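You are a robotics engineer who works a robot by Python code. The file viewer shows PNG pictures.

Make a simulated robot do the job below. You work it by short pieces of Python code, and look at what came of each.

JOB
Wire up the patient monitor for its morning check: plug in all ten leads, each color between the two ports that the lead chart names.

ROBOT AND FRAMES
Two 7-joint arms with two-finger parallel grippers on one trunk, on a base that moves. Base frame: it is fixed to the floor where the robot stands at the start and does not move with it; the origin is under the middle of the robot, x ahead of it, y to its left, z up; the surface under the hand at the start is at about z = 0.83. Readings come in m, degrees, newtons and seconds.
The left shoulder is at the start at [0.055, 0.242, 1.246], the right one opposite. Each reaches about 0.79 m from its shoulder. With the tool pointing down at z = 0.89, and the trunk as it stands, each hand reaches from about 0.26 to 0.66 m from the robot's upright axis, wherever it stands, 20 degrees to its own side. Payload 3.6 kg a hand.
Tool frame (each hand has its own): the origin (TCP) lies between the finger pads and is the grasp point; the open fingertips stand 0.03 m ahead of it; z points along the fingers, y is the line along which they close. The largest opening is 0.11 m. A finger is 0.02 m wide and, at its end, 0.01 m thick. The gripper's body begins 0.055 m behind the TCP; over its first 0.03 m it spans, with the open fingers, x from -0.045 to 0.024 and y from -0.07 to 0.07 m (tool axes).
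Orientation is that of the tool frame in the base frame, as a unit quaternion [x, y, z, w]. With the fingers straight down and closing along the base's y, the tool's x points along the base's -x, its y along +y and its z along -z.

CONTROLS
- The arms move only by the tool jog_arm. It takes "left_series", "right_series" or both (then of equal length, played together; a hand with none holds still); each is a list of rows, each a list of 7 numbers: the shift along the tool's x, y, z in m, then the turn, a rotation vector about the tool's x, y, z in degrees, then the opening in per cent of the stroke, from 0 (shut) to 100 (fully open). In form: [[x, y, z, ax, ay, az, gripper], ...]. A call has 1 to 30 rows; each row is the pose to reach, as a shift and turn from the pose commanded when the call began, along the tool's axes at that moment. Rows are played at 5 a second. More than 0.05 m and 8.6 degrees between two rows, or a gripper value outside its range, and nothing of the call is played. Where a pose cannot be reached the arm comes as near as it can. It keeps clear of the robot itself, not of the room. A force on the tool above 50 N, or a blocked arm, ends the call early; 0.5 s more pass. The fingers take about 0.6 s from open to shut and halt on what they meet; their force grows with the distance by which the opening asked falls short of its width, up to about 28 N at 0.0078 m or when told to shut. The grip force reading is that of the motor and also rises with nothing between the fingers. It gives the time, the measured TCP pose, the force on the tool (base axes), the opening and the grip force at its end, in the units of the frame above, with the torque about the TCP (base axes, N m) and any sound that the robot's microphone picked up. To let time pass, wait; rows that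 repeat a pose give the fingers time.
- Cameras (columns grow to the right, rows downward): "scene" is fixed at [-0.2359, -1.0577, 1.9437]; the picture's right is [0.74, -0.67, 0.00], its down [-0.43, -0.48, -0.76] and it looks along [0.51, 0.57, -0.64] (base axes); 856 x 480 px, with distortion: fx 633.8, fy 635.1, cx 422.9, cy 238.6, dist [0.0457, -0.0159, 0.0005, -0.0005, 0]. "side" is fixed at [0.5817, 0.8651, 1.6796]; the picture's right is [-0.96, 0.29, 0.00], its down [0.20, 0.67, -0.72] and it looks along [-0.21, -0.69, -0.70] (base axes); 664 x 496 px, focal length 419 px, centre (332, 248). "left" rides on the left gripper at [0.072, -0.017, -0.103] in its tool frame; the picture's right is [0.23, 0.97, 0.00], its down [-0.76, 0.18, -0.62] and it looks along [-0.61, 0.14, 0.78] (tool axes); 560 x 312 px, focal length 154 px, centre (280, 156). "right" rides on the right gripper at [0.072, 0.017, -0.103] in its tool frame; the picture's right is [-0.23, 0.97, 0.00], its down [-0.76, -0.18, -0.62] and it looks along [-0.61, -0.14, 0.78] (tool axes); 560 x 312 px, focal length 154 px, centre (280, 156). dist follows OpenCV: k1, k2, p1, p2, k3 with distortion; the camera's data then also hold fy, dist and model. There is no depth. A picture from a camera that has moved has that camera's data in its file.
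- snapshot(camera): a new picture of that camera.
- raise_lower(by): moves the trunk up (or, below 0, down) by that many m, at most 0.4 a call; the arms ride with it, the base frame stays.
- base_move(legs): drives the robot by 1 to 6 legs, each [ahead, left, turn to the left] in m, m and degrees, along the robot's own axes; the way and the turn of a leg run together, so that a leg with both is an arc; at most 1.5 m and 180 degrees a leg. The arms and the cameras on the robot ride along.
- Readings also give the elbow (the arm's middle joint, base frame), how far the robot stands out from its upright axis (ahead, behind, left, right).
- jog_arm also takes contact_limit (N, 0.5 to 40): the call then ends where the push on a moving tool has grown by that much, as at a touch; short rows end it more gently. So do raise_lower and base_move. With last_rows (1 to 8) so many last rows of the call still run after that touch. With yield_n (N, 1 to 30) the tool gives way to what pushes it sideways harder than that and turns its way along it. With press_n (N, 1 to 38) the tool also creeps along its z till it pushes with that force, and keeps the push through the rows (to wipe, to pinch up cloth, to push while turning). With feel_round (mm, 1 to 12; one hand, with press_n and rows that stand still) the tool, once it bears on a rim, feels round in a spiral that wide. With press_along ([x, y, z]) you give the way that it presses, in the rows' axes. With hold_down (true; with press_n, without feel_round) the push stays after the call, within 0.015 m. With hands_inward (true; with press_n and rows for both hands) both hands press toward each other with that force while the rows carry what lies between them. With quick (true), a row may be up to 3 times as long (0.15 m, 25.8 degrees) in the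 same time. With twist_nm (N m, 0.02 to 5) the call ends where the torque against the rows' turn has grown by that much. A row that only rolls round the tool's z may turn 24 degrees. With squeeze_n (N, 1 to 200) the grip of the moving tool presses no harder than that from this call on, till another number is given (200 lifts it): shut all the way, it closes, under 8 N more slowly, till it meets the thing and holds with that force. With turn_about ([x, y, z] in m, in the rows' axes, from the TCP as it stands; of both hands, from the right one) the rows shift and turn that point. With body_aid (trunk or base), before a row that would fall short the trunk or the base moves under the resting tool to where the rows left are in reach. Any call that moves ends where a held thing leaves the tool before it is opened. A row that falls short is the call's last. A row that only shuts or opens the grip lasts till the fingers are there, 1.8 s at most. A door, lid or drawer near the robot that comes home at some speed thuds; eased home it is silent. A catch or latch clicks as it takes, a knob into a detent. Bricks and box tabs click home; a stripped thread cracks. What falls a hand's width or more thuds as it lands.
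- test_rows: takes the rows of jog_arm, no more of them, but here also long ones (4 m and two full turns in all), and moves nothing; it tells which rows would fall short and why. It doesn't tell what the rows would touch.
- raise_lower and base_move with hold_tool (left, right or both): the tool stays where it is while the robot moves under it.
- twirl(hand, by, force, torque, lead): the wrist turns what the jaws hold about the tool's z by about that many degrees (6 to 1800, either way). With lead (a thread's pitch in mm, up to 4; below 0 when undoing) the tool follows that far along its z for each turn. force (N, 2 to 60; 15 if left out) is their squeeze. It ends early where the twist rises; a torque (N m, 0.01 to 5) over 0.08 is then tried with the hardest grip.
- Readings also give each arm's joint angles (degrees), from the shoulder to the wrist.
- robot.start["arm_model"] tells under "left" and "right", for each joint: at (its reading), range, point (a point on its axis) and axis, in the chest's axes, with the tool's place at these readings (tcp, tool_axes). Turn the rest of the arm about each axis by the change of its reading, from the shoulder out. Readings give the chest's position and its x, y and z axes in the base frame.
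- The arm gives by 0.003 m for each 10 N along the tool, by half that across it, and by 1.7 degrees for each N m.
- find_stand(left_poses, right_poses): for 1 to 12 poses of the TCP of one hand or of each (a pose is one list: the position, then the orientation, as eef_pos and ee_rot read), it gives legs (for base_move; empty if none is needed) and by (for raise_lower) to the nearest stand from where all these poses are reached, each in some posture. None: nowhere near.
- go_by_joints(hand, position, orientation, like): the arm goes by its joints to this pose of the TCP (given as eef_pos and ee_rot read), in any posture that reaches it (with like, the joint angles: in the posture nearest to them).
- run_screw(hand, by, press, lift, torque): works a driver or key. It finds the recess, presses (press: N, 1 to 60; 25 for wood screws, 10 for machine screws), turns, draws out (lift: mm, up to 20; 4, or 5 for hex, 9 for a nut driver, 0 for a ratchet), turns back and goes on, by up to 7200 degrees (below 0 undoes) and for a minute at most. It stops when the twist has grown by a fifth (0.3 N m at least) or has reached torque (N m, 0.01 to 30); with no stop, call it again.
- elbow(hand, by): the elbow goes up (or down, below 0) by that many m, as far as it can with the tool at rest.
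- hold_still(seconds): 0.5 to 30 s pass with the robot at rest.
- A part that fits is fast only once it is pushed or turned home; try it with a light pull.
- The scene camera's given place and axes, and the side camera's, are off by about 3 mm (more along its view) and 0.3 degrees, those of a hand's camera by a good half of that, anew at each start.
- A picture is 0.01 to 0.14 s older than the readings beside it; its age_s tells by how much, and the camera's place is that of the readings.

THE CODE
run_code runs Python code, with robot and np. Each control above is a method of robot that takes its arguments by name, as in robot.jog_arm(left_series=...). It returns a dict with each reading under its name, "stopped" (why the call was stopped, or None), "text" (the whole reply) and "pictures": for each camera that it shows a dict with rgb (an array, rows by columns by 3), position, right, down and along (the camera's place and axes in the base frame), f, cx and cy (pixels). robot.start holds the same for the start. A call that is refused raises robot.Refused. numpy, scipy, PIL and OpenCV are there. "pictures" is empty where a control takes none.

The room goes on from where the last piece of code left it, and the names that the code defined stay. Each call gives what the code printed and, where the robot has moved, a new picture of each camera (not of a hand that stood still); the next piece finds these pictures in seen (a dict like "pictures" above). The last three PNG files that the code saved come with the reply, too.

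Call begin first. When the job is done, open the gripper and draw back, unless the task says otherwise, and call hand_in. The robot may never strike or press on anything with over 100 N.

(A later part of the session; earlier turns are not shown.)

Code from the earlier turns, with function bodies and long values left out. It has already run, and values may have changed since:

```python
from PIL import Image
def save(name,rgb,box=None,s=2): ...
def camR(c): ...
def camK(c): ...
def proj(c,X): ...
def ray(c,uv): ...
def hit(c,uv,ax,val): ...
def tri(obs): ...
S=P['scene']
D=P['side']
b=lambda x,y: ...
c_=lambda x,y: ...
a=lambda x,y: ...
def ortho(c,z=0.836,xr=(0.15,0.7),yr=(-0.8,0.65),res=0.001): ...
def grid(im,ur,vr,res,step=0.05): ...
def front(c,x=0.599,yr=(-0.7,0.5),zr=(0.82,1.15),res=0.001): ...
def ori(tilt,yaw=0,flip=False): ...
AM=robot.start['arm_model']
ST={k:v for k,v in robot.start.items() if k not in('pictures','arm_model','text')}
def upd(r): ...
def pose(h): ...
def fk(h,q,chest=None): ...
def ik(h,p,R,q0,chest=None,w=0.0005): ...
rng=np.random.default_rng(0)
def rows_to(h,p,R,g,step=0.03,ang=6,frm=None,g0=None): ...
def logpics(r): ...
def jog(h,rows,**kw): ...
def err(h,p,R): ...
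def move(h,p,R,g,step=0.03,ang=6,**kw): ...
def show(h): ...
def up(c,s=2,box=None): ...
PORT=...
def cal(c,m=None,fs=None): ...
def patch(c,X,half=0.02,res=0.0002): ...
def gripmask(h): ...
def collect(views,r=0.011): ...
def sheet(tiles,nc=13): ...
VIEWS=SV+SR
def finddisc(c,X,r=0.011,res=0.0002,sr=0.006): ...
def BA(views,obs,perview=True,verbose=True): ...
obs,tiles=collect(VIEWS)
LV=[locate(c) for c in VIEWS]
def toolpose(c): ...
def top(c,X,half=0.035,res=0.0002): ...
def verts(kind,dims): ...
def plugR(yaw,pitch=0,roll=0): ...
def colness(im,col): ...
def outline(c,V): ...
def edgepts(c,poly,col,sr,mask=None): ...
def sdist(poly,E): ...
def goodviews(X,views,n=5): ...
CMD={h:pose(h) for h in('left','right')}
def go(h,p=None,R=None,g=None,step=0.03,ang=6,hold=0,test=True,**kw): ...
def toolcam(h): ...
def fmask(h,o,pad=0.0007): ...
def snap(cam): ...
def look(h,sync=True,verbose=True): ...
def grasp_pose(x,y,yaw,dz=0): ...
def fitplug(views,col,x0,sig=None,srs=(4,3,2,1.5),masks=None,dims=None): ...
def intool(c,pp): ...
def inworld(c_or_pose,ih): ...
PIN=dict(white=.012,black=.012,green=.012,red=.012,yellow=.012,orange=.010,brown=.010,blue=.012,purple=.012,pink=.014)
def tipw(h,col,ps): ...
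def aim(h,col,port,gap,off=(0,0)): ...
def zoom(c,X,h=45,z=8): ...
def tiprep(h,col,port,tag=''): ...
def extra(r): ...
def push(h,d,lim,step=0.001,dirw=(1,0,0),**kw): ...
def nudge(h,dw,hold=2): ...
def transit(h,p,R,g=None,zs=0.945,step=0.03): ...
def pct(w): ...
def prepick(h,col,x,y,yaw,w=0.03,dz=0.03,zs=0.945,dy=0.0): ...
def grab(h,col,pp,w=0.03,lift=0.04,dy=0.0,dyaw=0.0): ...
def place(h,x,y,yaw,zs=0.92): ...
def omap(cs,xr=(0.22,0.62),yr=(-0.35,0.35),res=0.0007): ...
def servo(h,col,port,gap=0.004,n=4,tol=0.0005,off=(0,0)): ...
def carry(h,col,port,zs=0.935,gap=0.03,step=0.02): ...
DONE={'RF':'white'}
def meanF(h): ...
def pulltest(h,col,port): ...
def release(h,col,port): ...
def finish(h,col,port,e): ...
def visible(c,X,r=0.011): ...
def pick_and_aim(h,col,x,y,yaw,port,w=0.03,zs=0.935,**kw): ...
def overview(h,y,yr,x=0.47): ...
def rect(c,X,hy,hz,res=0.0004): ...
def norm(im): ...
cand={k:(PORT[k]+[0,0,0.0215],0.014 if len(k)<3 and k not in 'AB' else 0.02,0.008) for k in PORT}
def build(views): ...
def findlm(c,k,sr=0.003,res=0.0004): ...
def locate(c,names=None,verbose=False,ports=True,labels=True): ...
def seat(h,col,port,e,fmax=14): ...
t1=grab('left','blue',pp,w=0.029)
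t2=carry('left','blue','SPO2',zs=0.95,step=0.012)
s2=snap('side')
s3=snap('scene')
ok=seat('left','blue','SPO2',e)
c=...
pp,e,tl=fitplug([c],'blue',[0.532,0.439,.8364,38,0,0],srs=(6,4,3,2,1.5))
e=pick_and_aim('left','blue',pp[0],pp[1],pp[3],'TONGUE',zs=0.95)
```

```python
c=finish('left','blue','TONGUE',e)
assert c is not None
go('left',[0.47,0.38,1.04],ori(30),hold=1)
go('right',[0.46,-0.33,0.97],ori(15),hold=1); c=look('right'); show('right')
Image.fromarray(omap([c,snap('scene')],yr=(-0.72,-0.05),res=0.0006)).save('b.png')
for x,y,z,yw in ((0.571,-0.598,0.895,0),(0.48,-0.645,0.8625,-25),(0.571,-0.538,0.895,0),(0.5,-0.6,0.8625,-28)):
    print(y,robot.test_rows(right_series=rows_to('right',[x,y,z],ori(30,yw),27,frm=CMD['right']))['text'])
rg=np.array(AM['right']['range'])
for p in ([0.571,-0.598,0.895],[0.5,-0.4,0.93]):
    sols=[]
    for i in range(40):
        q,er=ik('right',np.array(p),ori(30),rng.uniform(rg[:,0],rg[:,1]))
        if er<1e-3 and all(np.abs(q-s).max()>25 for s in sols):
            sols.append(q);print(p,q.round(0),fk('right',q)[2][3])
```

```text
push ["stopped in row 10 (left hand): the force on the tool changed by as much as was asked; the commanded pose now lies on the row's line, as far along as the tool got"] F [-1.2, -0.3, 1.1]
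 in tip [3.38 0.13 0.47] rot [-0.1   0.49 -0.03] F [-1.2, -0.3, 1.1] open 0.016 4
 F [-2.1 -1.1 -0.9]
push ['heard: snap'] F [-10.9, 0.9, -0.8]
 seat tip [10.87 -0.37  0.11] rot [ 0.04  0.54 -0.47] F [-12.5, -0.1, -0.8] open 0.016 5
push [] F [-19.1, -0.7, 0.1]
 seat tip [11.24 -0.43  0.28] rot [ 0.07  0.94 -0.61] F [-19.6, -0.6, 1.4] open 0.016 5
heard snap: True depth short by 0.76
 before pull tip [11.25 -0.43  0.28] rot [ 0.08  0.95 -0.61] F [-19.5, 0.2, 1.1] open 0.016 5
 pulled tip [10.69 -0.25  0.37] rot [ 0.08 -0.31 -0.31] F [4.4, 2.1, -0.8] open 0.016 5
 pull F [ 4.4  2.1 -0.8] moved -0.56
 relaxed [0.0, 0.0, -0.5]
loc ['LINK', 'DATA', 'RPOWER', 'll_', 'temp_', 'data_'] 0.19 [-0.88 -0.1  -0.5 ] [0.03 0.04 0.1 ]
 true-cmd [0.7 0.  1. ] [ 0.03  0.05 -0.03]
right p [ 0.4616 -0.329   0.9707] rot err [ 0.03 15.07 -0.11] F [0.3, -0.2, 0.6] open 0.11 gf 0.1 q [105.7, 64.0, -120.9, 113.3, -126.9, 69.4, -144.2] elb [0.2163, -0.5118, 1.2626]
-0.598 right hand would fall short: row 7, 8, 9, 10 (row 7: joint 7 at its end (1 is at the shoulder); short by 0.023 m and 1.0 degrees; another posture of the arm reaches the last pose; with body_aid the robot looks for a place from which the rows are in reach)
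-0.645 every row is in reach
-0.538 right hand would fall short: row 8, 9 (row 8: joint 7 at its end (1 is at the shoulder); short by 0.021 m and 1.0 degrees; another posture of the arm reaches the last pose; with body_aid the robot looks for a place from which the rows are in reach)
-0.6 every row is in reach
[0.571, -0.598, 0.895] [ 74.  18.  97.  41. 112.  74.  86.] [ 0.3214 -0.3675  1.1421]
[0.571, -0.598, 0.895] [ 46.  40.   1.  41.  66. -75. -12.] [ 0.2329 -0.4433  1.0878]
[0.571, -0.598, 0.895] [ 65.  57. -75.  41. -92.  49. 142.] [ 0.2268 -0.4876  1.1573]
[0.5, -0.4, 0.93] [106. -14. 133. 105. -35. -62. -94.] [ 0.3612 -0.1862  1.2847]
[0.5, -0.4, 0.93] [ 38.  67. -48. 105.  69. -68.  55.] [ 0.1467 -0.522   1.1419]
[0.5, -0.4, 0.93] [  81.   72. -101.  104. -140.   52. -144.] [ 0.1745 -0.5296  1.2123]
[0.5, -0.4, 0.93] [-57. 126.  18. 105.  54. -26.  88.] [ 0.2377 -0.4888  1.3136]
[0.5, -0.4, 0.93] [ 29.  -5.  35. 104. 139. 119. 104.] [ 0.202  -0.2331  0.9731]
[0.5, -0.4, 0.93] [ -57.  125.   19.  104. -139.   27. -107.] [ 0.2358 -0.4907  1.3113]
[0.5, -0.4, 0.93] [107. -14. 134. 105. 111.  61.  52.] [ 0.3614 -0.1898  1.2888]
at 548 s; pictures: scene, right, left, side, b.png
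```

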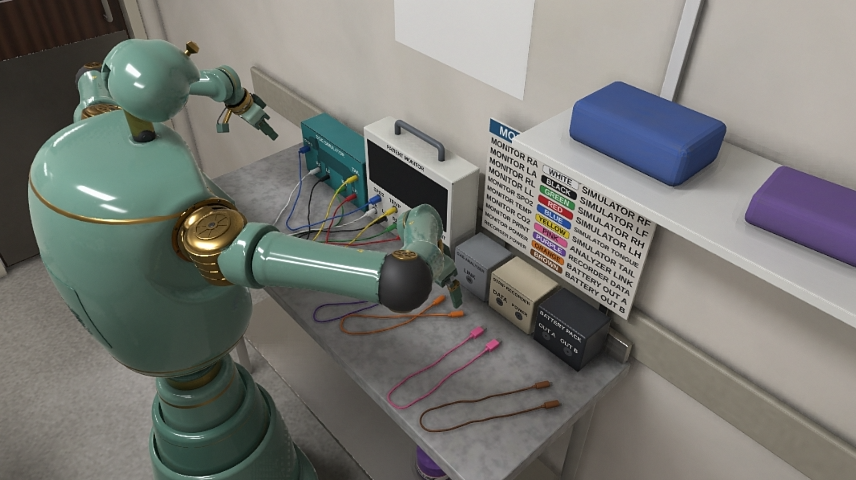

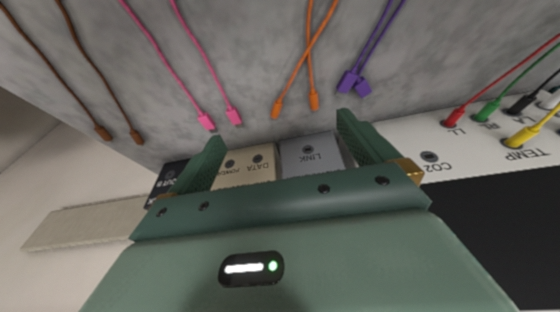

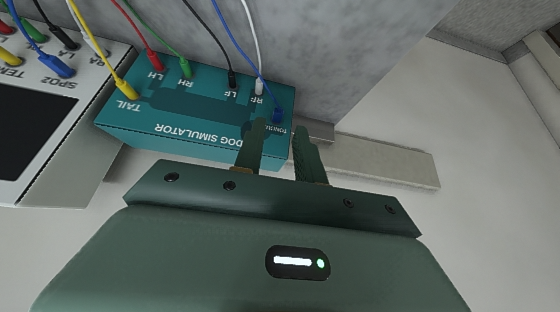

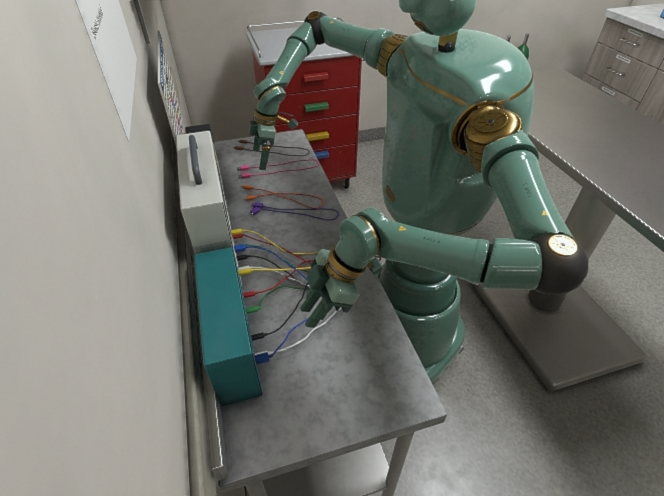

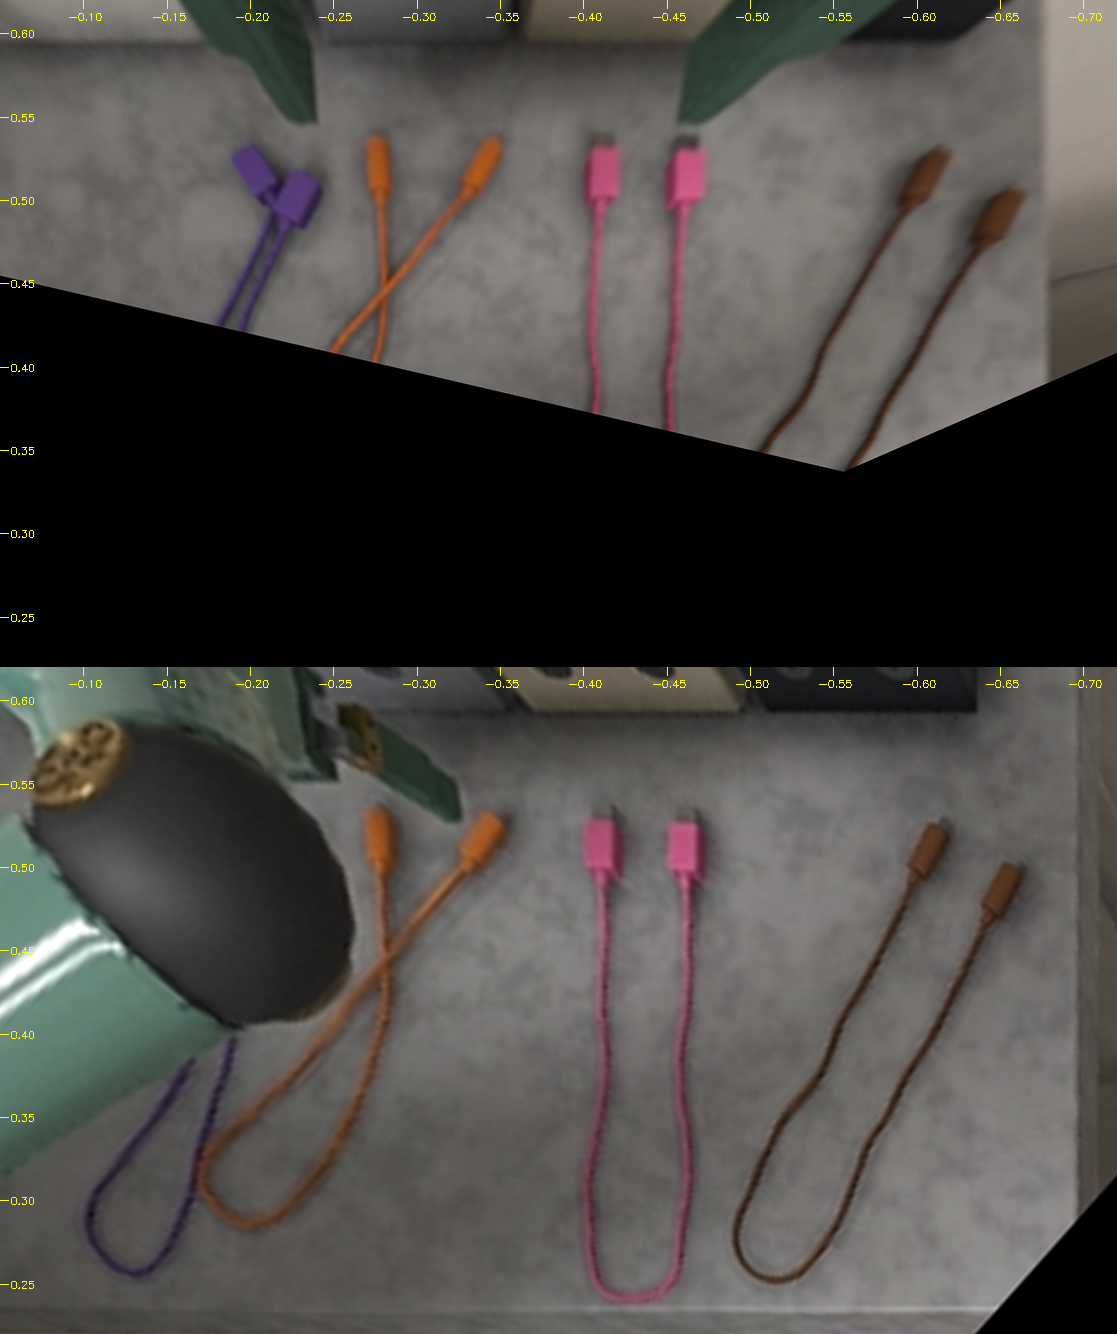

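```python
for xw in (0.73,0.75,0.77):
    B=hit(S,(572,110),0,xw); print('shelf back',B,'front',hit(S,(513,139),2,B[2]),hit(S,(855,325),2,B[2]))
print('wall?',hit(S,(634,360),2,.83))
print(tri([(S,(490,118)),(D,(158,32))]))
tgt=np.array([0.36,-0.50,1.15])
q1,er=ik('right',tgt,ori(30),np.array(ST['right_joint angles']));print(q1.round(0),er)
q2,er=ik('right',tgt,ori(30),np.array([70,70,-80,110,80,-70,60.]));print(q2.round(0),er,fk('right',q2)[2][3])
for s in np.linspace(0,1,9):
    p,R,pts=fk('right',q1+(q2-q1)*s); print(round(s,2),p,pts[3],pts[5])
print(robot.test_rows(right_series=rows_to('right',tgt,ori(30),27,frm=CMD['right']))['text'])
```

```text
shelf back [ 0.73   -0.4202  1.3308] front [ 0.5632 -0.4154  1.3308] [ 0.5462 -1.0104  1.3308]
shelf back [ 0.75   -0.407   1.3181] front [ 0.5797 -0.4021  1.3181] [ 0.5624 -1.0094  1.3181]
shelf back [ 0.77   -0.3938  1.3054] front [ 0.5963 -0.3888  1.3054] [ 0.5786 -1.0084  1.3054]
wall? [ 0.717  -0.6949  0.83  ]
(array([ 0.6493, -0.3035,  1.324 ]), [array([  9.9, -12.8]), array([11.7,  9.8])])
[  34.  127.  -41.  126.  -90.   43. -172.] 0.01259488048948294
[ 77. 110. -63. 123. 114. -77.  38.] 4.940603637093032e-07 [-0.02   -0.544   1.2892]
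0.0 [ 0.3611 -0.4953  1.1471] [-0.0073 -0.5032  1.4116] [ 0.2631 -0.4861  1.3096]
0.12 [ 0.392  -0.4543  1.1799] [-0.0171 -0.5099  1.3959] [ 0.2588 -0.4917  1.3102]
0.25 [ 0.4204 -0.4462  1.2293] [-0.0245 -0.5161  1.3796] [ 0.2558 -0.4962  1.3102]
0.38 [ 0.4382 -0.471   1.2716] [-0.0294 -0.5219  1.3632] [ 0.2542 -0.4995  1.3099]
0.5 [ 0.4423 -0.514   1.2874] [-0.032  -0.5272  1.3468] [ 0.254  -0.5018  1.3097]
0.62 [ 0.4342 -0.5527  1.2702] [-0.0321 -0.5321  1.331 ] [ 0.2551 -0.503   1.3098]
0.75 [ 0.4167 -0.5668  1.2288] [-0.0301 -0.5365  1.3159] [ 0.2574 -0.503   1.3104]
0.88 [ 0.3918 -0.5475  1.1821] [-0.026  -0.5405  1.3019] [ 0.2608 -0.502   1.312 ]
1.0 [ 0.36 -0.5   1.15] [-0.02   -0.544   1.2892] [ 0.265  -0.5     1.3146]
right hand would fall short: row 8, 9 (row 8: joint 7 at its end (1 is at the shoulder); short by 0.003 m and 0.0 degrees; another posture of the arm reaches the last pose; with body_aid the robot looks for a place from which the rows are in reach)
at 548 s; pictures: scene, side
```

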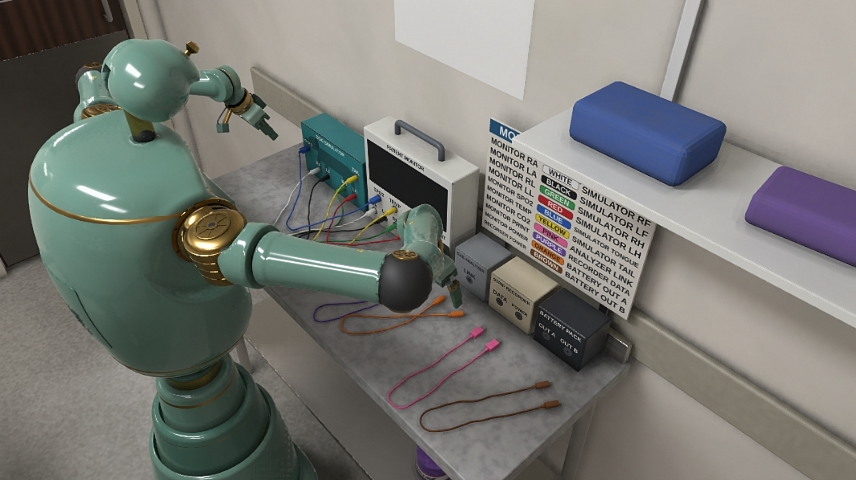

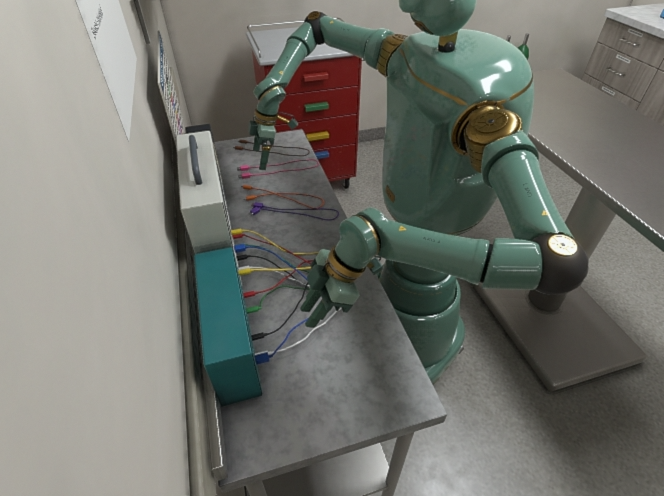

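```python
tgt=np.array([0.39,-0.40,1.04])
go('right',tgt,ori(30),g=27,hold=1); show('right')
q1=np.array(ST['right_joint angles'])
q2,er=ik('right',tgt,ori(30),np.array([85,85,-95,125,90,-70,70.]),w=0.00001);print(q2.round(0),er)
for s in np.linspace(0,1,7):
    p,R,pts=fk('right',q1+(q2-q1)*s); print(round(s,2),p,pts[3],pts[5])
r=upd(robot.go_by_joints(hand='right',position=list(tgt),orientation=list(ori(30).as_quat()),like=list(q2))); print(r['stopped'],extra(r)); show('right')
CMD['right']=(tgt,ori(30))
for x,y,z,yw in ((0.571,-0.598,0.895,0),(0.48,-0.645,0.8625,-25),(0.571,-0.123,0.95,0),(0.5,-0.2,0.8625,30)):
    print(y,robot.test_rows(right_series=rows_to('right',[x,y,z],ori(30,yw),27,frm=CMD['right']))['text'])
```

```text
right p [ 0.3902 -0.4012  1.0403] rot err [-0.06 -0.38  0.22] F [-0.2, -0.7, -0.7] open 0.0297 gf 0.1 q [114.4, 96.6, -117.8, 133.8, -138.7, 72.7, -156.2] elb [0.0507, -0.5561, 1.234]
[ 86.  95. -91. 134.  81. -70.  65.] 5.179913741757574e-10
0.0 [ 0.3899 -0.4007  1.0406] [ 0.0502 -0.5548  1.2335] [ 0.2936 -0.4009  1.2044]
0.17 [ 0.3831 -0.3077  1.0656] [ 0.0503 -0.555   1.2364] [ 0.2935 -0.4012  1.2047]
0.33 [ 0.4    -0.2623  1.131 ] [ 0.0507 -0.5551  1.2393] [ 0.2936 -0.4014  1.2048]
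0.5 [ 0.4395 -0.2816  1.1813] [ 0.0514 -0.5552  1.242 ] [ 0.2938 -0.4013  1.2049]
0.67 [ 0.4711 -0.3399  1.1724] [ 0.0523 -0.5552  1.2445] [ 0.2941 -0.4011  1.2049]
0.83 [ 0.4583 -0.3898  1.109 ] [ 0.0534 -0.5553  1.2469] [ 0.2945 -0.4006  1.2048]
1.0 [ 0.39 -0.4   1.04] [ 0.0547 -0.5553  1.2491] [ 0.295  -0.4     1.2046]
None []
right p [ 0.3908 -0.4015  1.0394] rot err [0.33 0.09 0.09] F [-0.2, -0.6, -0.5] open 0.0297 gf 0.1 q [91.7, 95.2, -97.7, 133.0, 80.4, -69.0, 64.8] elb [0.0547, -0.5573, 1.2511]
-0.598 every row is in reach
-0.645 every row is in reach
-0.123 every row is in reach
-0.2 every row is in reach
at 555 s; pictures: scene, right, side
```

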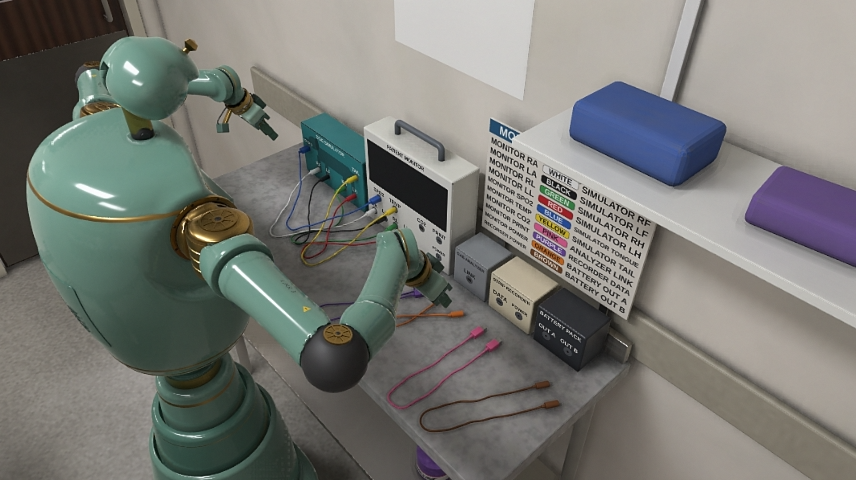

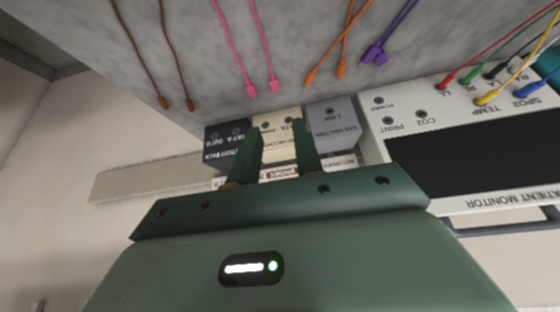

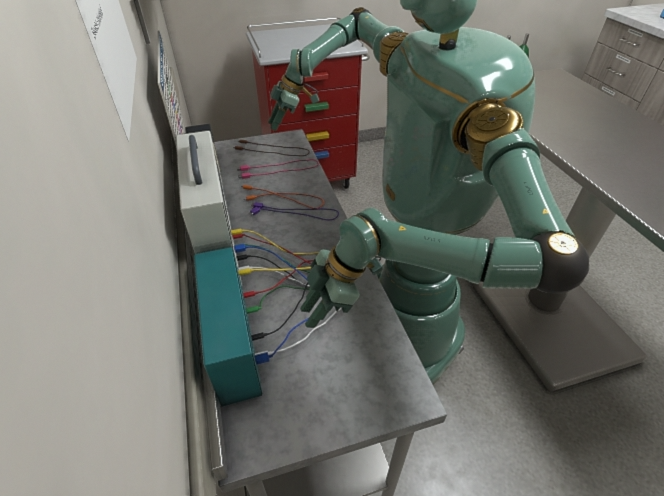

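```python
SR2=[]
for x,y,z,t,yw in ((0.535,-0.43,0.94,30,0),(0.535,-0.50,0.93,30,0),(0.54,-0.57,0.94,30,0),(0.54,-0.575,0.905,30,0),(0.535,-0.63,0.93,30,0),(0.53,-0.56,0.96,45,-15),(0.52,-0.52,0.94,15,-20)):
    go('right',[x,y,z],ori(t,yw),100,hold=1); SR2.append(snap('right'))
show('right')
_fd=finddisc
def finddisc(c,X,r=0.011,res=0.0002,sr=0.006):
    if X[1]<-0.5:
        c=dict(c); im=np.asarray(c['rgb']).astype(np.float32); u=proj(c,X).astype(int)
        v=np.percentile(im[u[1]-5:u[1]+6,u[0]-5:u[0]+6].mean(2),60); c['rgb']=np.minimum(im,v*1.03); sr=min(sr,0.004)
    return _fd(c,X,r,res,sr)
D0=dict(DONE)
ob2,tiles=collect(SR2)
ob2=[o for o in ob2 if o[1] not in D0]
allv=VIEWS+SR2; allo=obs+[(o[0]+len(VIEWS),)+o[1:] for o in ob2]
M2,Pp2,pv2=BA(allv,allo,True,verbose=False)
for k in('POWER','LINK','DATA','RPOWER','A','B'): print(k,Pp2[k],PORT[k],sum(o[1]==k for o in allo))
Image.fromarray(sheet(tiles)).save('a.png')
go('right',[0.42,-0.29,0.92],ori(5),100,hold=1); c=look('right')
Image.fromarray(up(c,3,(100,0,460,200))).save('b.png')
```

```text
right p [ 0.5194 -0.5203  0.9388] rot err [  2.61  14.79 -19.99] F [-0.3, 0.0, -0.4] open 0.1097 gf 0.0 q [85.8, 66.1, -101.8, 74.9, 101.1, -66.2, 50.9] elb [0.2024, -0.5166, 1.2238]
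POWER [ 0.5992 -0.1883  0.8697] [ 0.5988 -0.1883  0.8693] 14
LINK [ 0.5992 -0.2982  0.8697] [ 0.5988 -0.2983  0.8693] 14
DATA [ 0.5993 -0.3982  0.8697] [ 0.5988 -0.3981  0.8693] 14
RPOWER [ 0.5994 -0.4581  0.8696] [ 0.5988 -0.458   0.8693] 11
A [ 0.5994 -0.5382  0.8696] [ 0.5988 -0.538   0.8693] 8
B [ 0.5994 -0.5983  0.8697] [ 0.5988 -0.598   0.8693] 8
loc ['la_', 'rl_', 'temp_'] 0.23 [ 0.48 -0.64 -0.87] [ 0.01 -0.03  0.05]
 true-cmd [ 0.1  1.  -0.4] [-0.05 -0.13 -0.25]
at 566 s; pictures: scene, right, side, a.png, b.png
```

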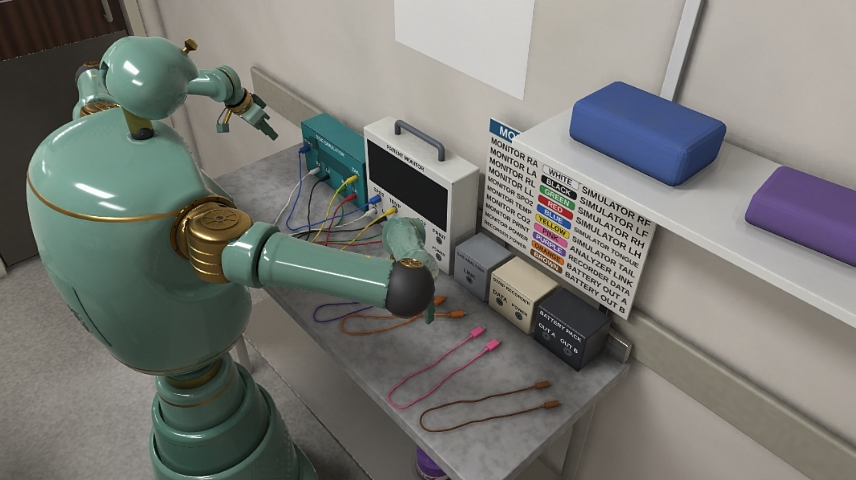

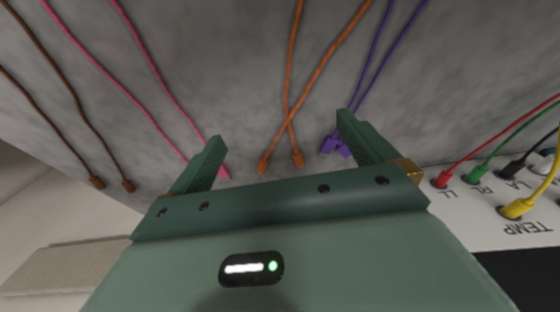

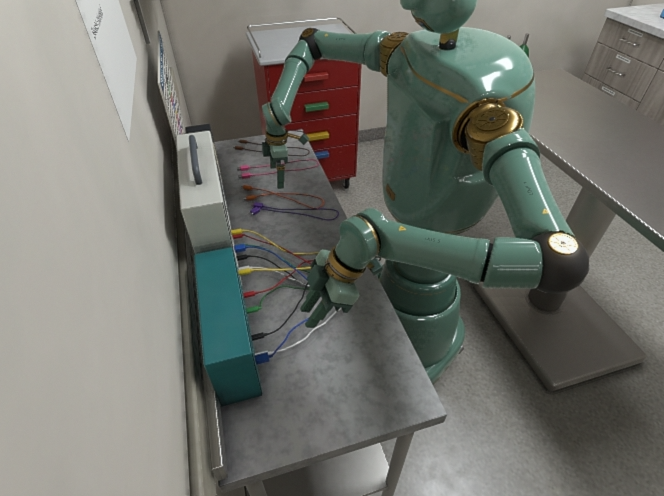

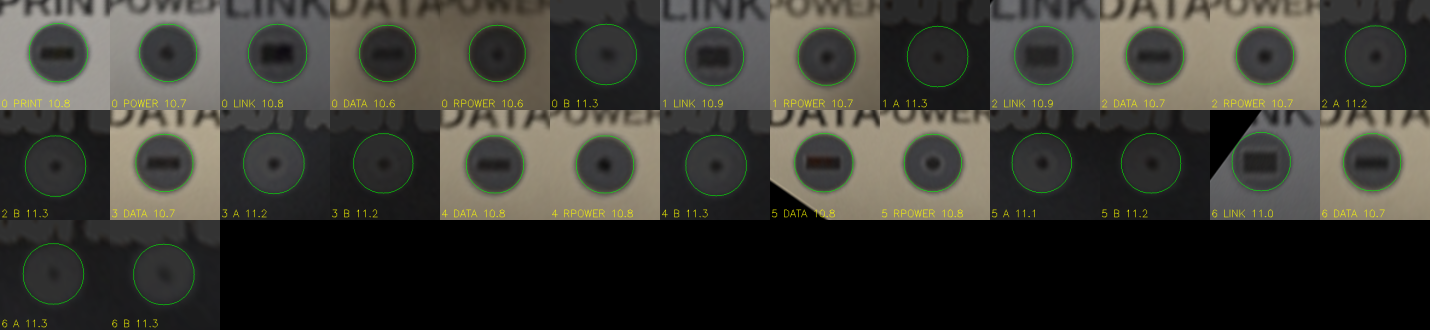

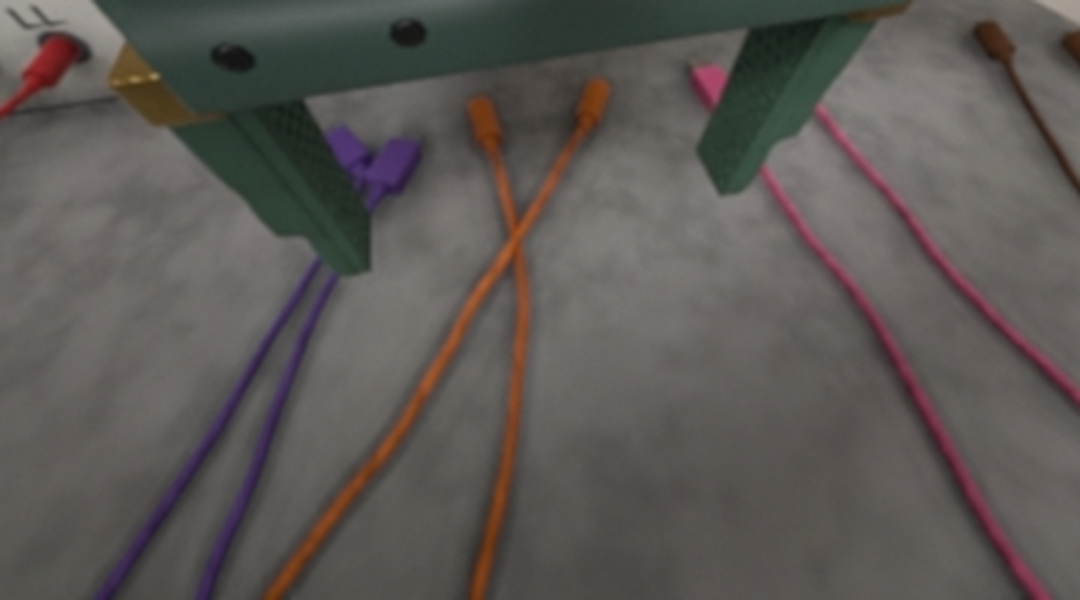

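```python
LV2=[locate(v,labels=False) for v in SR2]
_cand=cand; cand={k:v for k,v in _cand.items() if v[0][1]<-0.35}
cand['strip']=(np.array([0.5988,-0.398,0.925]),0.022,0.008);cand['rec']=(np.array([0.5988,-0.455,0.925]),0.022,0.008)
build(LV+[v for v in LV2]); cand=_cand
p,R=grasp_pose(0.53,-0.12,0,0.006); transit('right',p,R,27); c=look('right')
r=go('right',p-[0,0,0.011],R,step=0.001,contact_limit=3); c=look('right'); print('touch',toolpose(c)[0],ST['right_force'])
pp,e,tl,c=prepick('right','purple',0.515,-0.203,30,w=0.026,zs=0.90)
pp2,e2,tl2=fitplug([c],'purple',[0.502,-0.228,.8364,-28,0,0],srs=(4,3,2,1.5));print(pp2,e2)
Image.fromarray(np.hstack(tl+tl2+[zoom(c,pp[:3],32,6)])).save('a.png')
```

```text
loc ['DATA', 'RPOWER', 'A', 'B', 'data_', 'rpower_', 'a_', 'strip_', 'rec_', 'bat_'] 0.12 [ 0.28 -0.83  0.06] [-0.    0.02 -0.02]
 true-cmd [ 0.3 -1.5  0.8] [0.2  0.46 0.39]
STOP stopped in row 11 (right hand): the force on the tool changed by as much as was asked; the commanded pose now lies on the row's line, as far along as the tool got
loc ['DATA', 'RPOWER', 'A', 'B', 'data_', 'rpower_', 'a_', 'b_', 'strip_', 'rec_', 'bat_'] 0.18 [-0.07  1.72 -0.73] [0.07 0.01 0.12]
 true-cmd [1.4 0.2 0.2] [0.07 0.06 0.06]
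touch [ 0.5158 -0.1198  0.8617] [-0.9, -0.8, 1.6]
prepick purple [ 0.514  -0.2048  0.8364 32.3618 -0.02    0.0792] res [ 0.13 63.  ] ports 4 0.09
[  0.4998  -0.2292   0.8364 -27.8172  -0.0425   0.0393   0.0268   0.0157   0.0115] (np.float64(0.16477798675860417), 93)
at 576 s; pictures: scene, right, side, a.png
```

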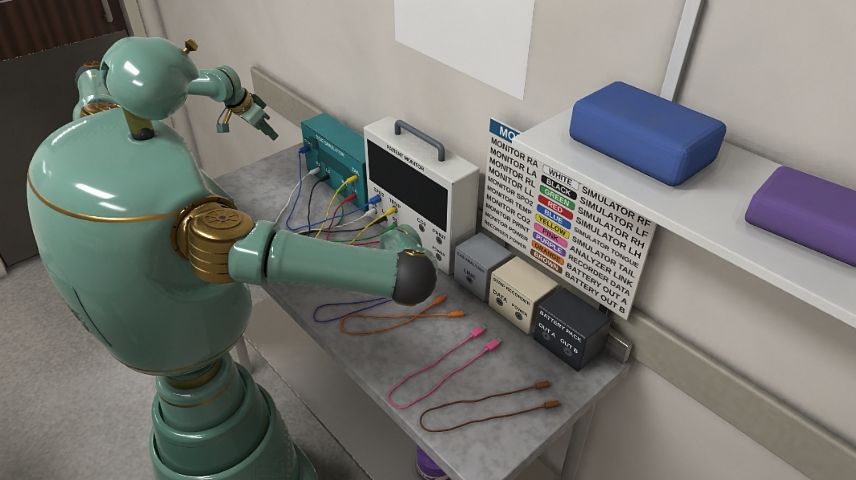

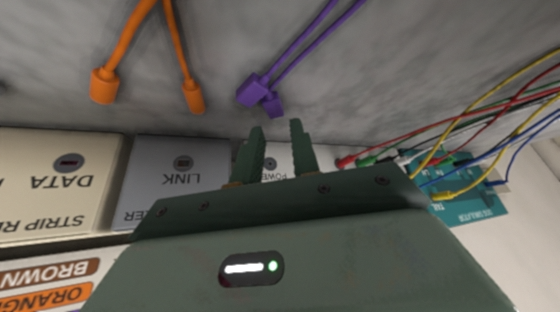

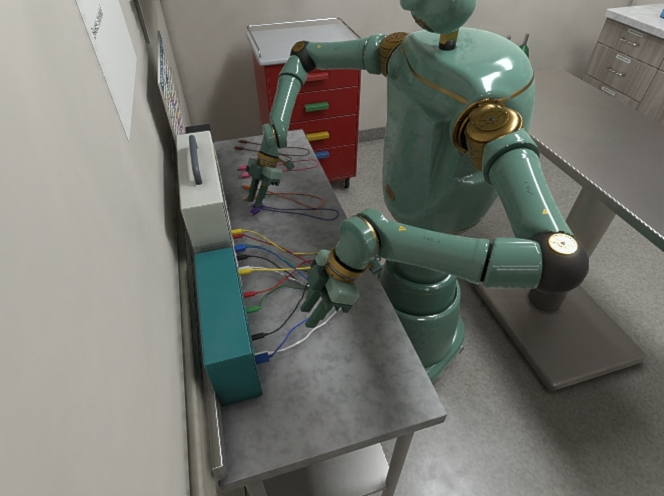

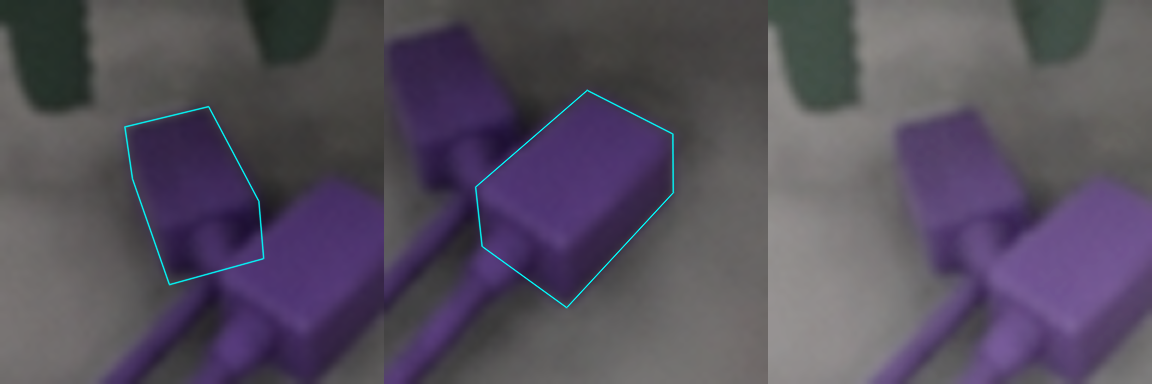

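```python
q=pp.copy(); q[:2]+=0.003*np.array([np.cos(np.radians(32)),np.sin(np.radians(32))])
t1=grab('right','purple',q,w=0.026,dy=0.002,lift=0.025)
c=place('right',0.54,-0.110,0,zs=0.887)
go('right',[0.49,-0.17,0.94],ori(25),hold=1); c=look('right',verbose=False)
Image.fromarray(np.hstack(t1)).save('a.png')
Image.fromarray(omap([c,snap('side')],yr=(-0.55,0.05),res=0.0006)).save('b.png')
```

```text
at grasp dev [ 1.2 -0.1  0.3] F [0.0, -0.3, 0.6]
 shut: open 0.016 model [ 0.0133  0.     -0.0264 -0.0009  0.2999  0.1747] fit-model [0.2615 0.1384 0.0287] [-0.2 -0.   0.2]
 lifted: open 0.016 fit-model [ 0.3742 -0.146   0.5095] [0.1 0.1 0. ] F [0.1, -0.8, 0.1]
at 588 s; pictures: scene, right, side, a.png, b.png
```

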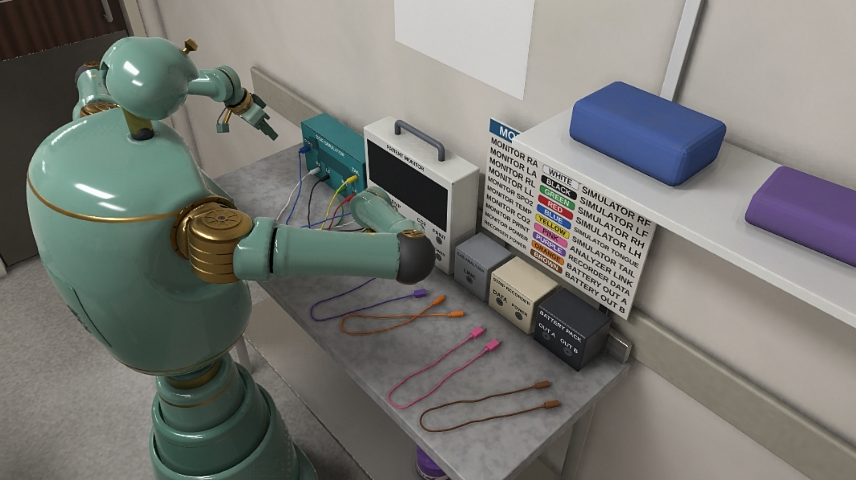

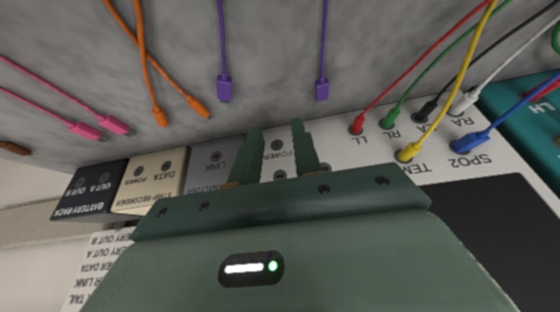

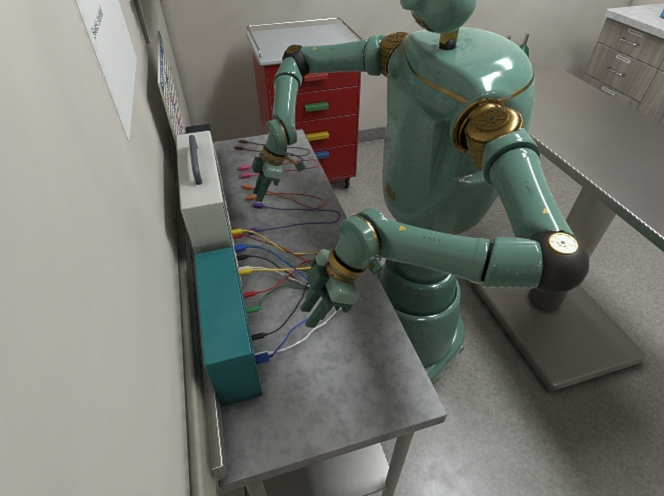

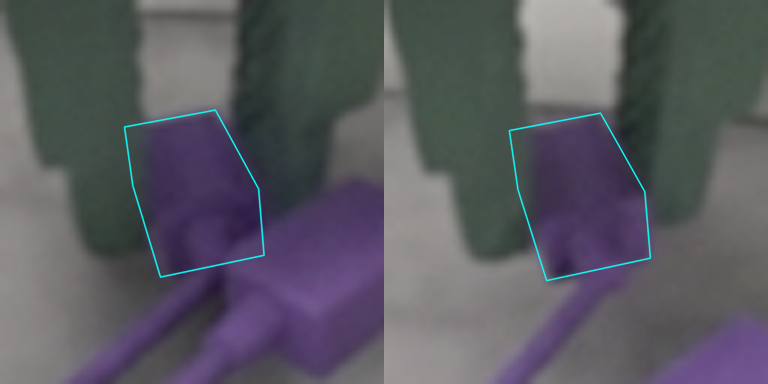

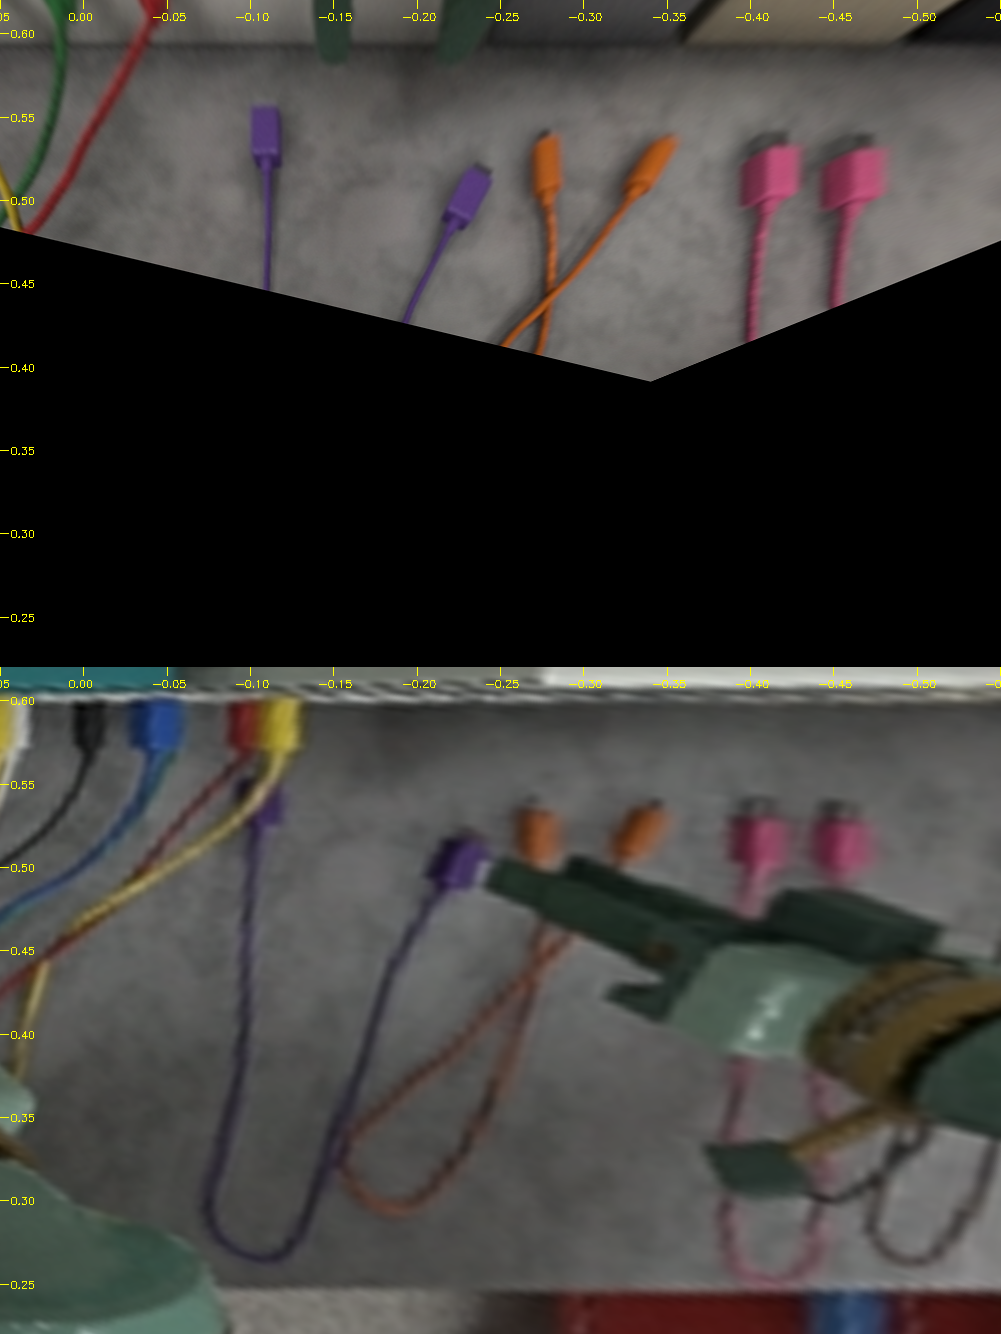

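```python
pp,e,tl,c=prepick('right','purple',0.500,-0.229,-28,w=0.03,zs=0.93)
assert e[0]<0.3 and np.hypot(pp[0]-.5,pp[1]+.229)<0.008
t1=grab('right','purple',pp,lift=0.025)
c=place('right',0.535,-0.150,0,zs=0.887)
pp,e,tl2,c=prepick('right','orange',0.519,-0.339,-35,zs=0.92)
Image.fromarray(np.hstack(tl+t1+tl2)).save('a.png')
# pin lengths from earlier side-on views
Image.fromarray(np.hstack([top(LV[13],np.array([.53,-.335,.8364])),top(LV[17],np.array([.525,-.41,.8364])),top(LV[14],np.array([.52,-.608,.8364])),top(LV2[2],np.array([.52,-.608,.8364]))])).save('b.png')
```

```text
prepick purple [  0.4993  -0.2291   0.8364 -29.0824  -0.0497  -0.2729] res [ 0.14 78.  ] ports 2 0.03
 at grasp dev [1.5 1.  1.3] F [0.9, 0.7, 1.0]
 shut: open 0.016 model [ 0.0138  0.     -0.0264 -0.      0.0144  0.113 ] fit-model [-0.1452 -0.2977  0.0132] [ 0.1 -0.1 -0. ]
 lifted: open 0.016 fit-model [ 0.118  -0.0591  0.1501] [ 0.1 -1.5 -0.1] F [-1.0, 0.3, 0.1]
prepick orange [  0.519   -0.3389   0.8364 -32.1441  -0.0384   0.0292] res [ 0.11 69.  ] ports 3 0.11
at 605 s; pictures: scene, right, side, a.png, b.png
```

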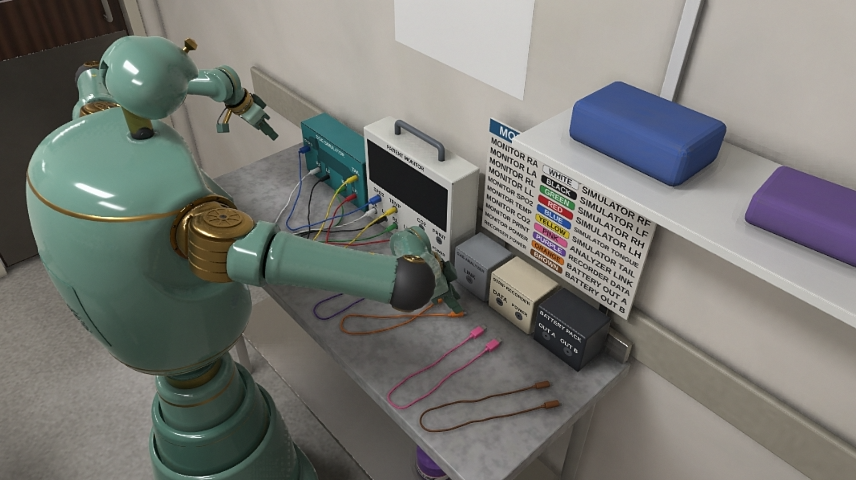

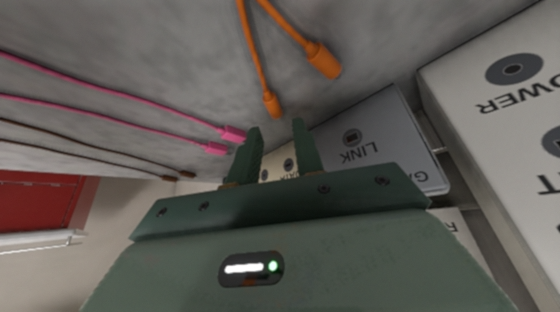

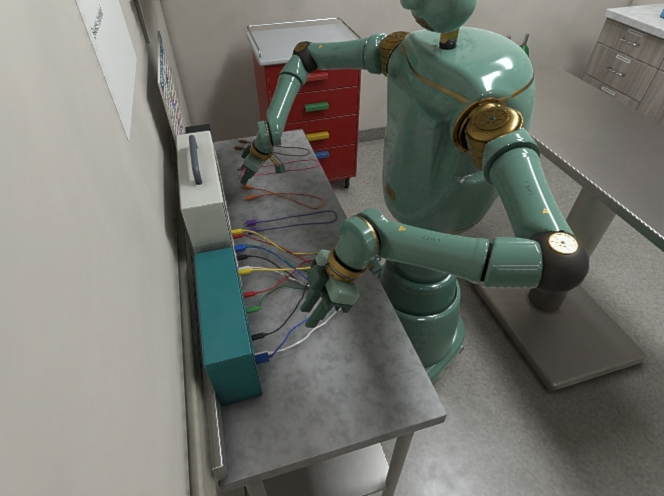

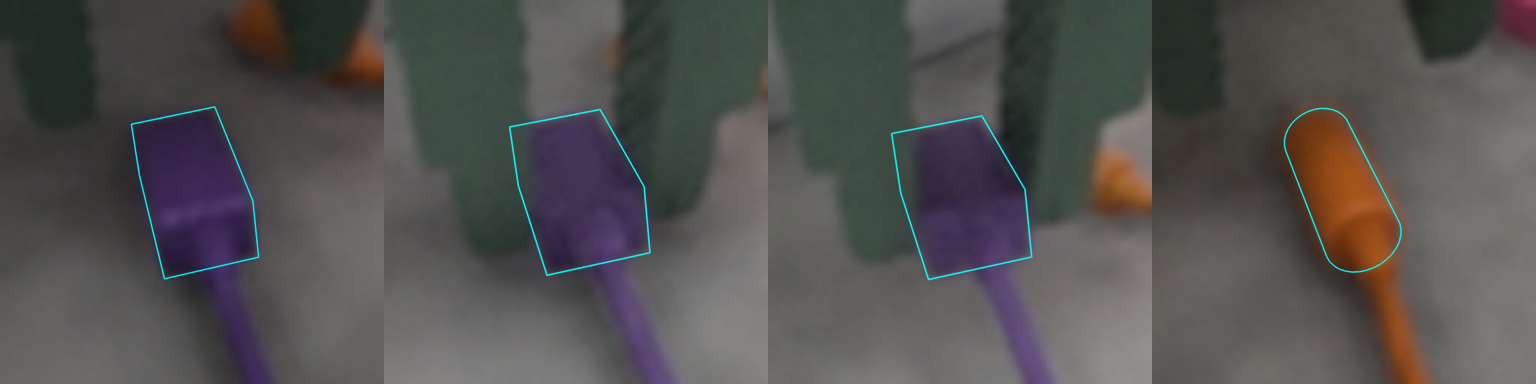

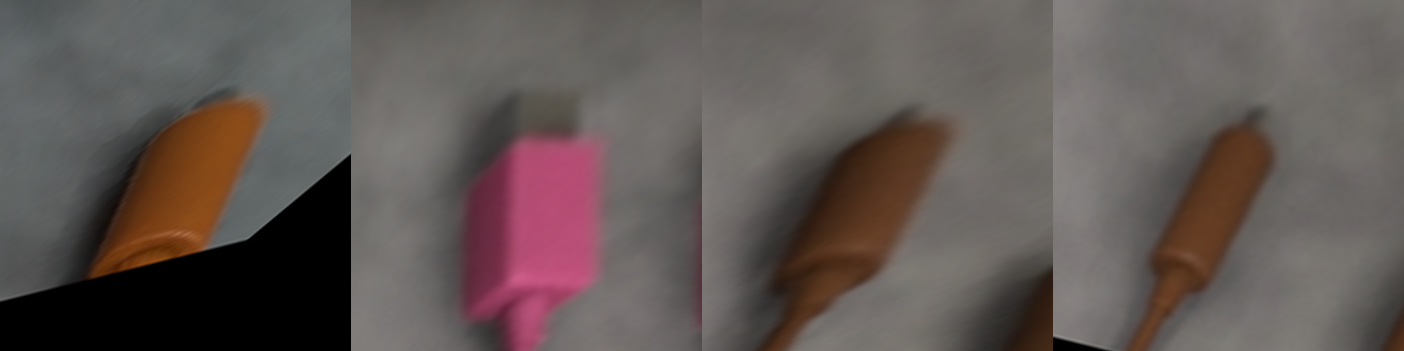

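```python
PIN.update(orange=0.009,brown=0.009,pink=0.012)
t1=grab('right','orange',pp)
t2=carry('right','orange','POWER',zs=0.92,step=0.015); c,e=servo('right','orange','POWER',gap=0.005)
Image.fromarray(np.hstack(t1+t2+[zoom(c,PORT['POWER'],48,4)])).save('a.png')
```

```text
at grasp dev [-1.9 -0.8  0.3] F [-0.5, -0.3, -0.9]
 shut: open 0.0123 model [ 0.0139  0.     -0.026   0.0007  0.2273 -0.1676] fit-model [-0.0816  0.1609 -0.0455] [ 0.4 -0.1 -0. ]
 lifted: open 0.0123 fit-model [-0.255   0.0226 -0.5324] [ 0.  -2.7 -0. ] F [0.0, 0.1, -0.6]
 carried F [0.1, -0.9, 0.2] open 0.0123
 in hand fit-model [-0.3904 -0.0954 -0.4264] [ 0.2  0.3 -0. ]
 servo tip [-4.85 -0.4  -0.37] rot [-0.23  0.31  0.05] 16 0.16 rd [ 0.6 -0.5 -0.9]
 servo tip [-4.39 -0.31  0.28] rot [ 0.14  0.06 -0.47] 17 0.2 rd [ 0.6 -0.5 -0.8]
at 615 s; pictures: scene, right, side, a.png
```

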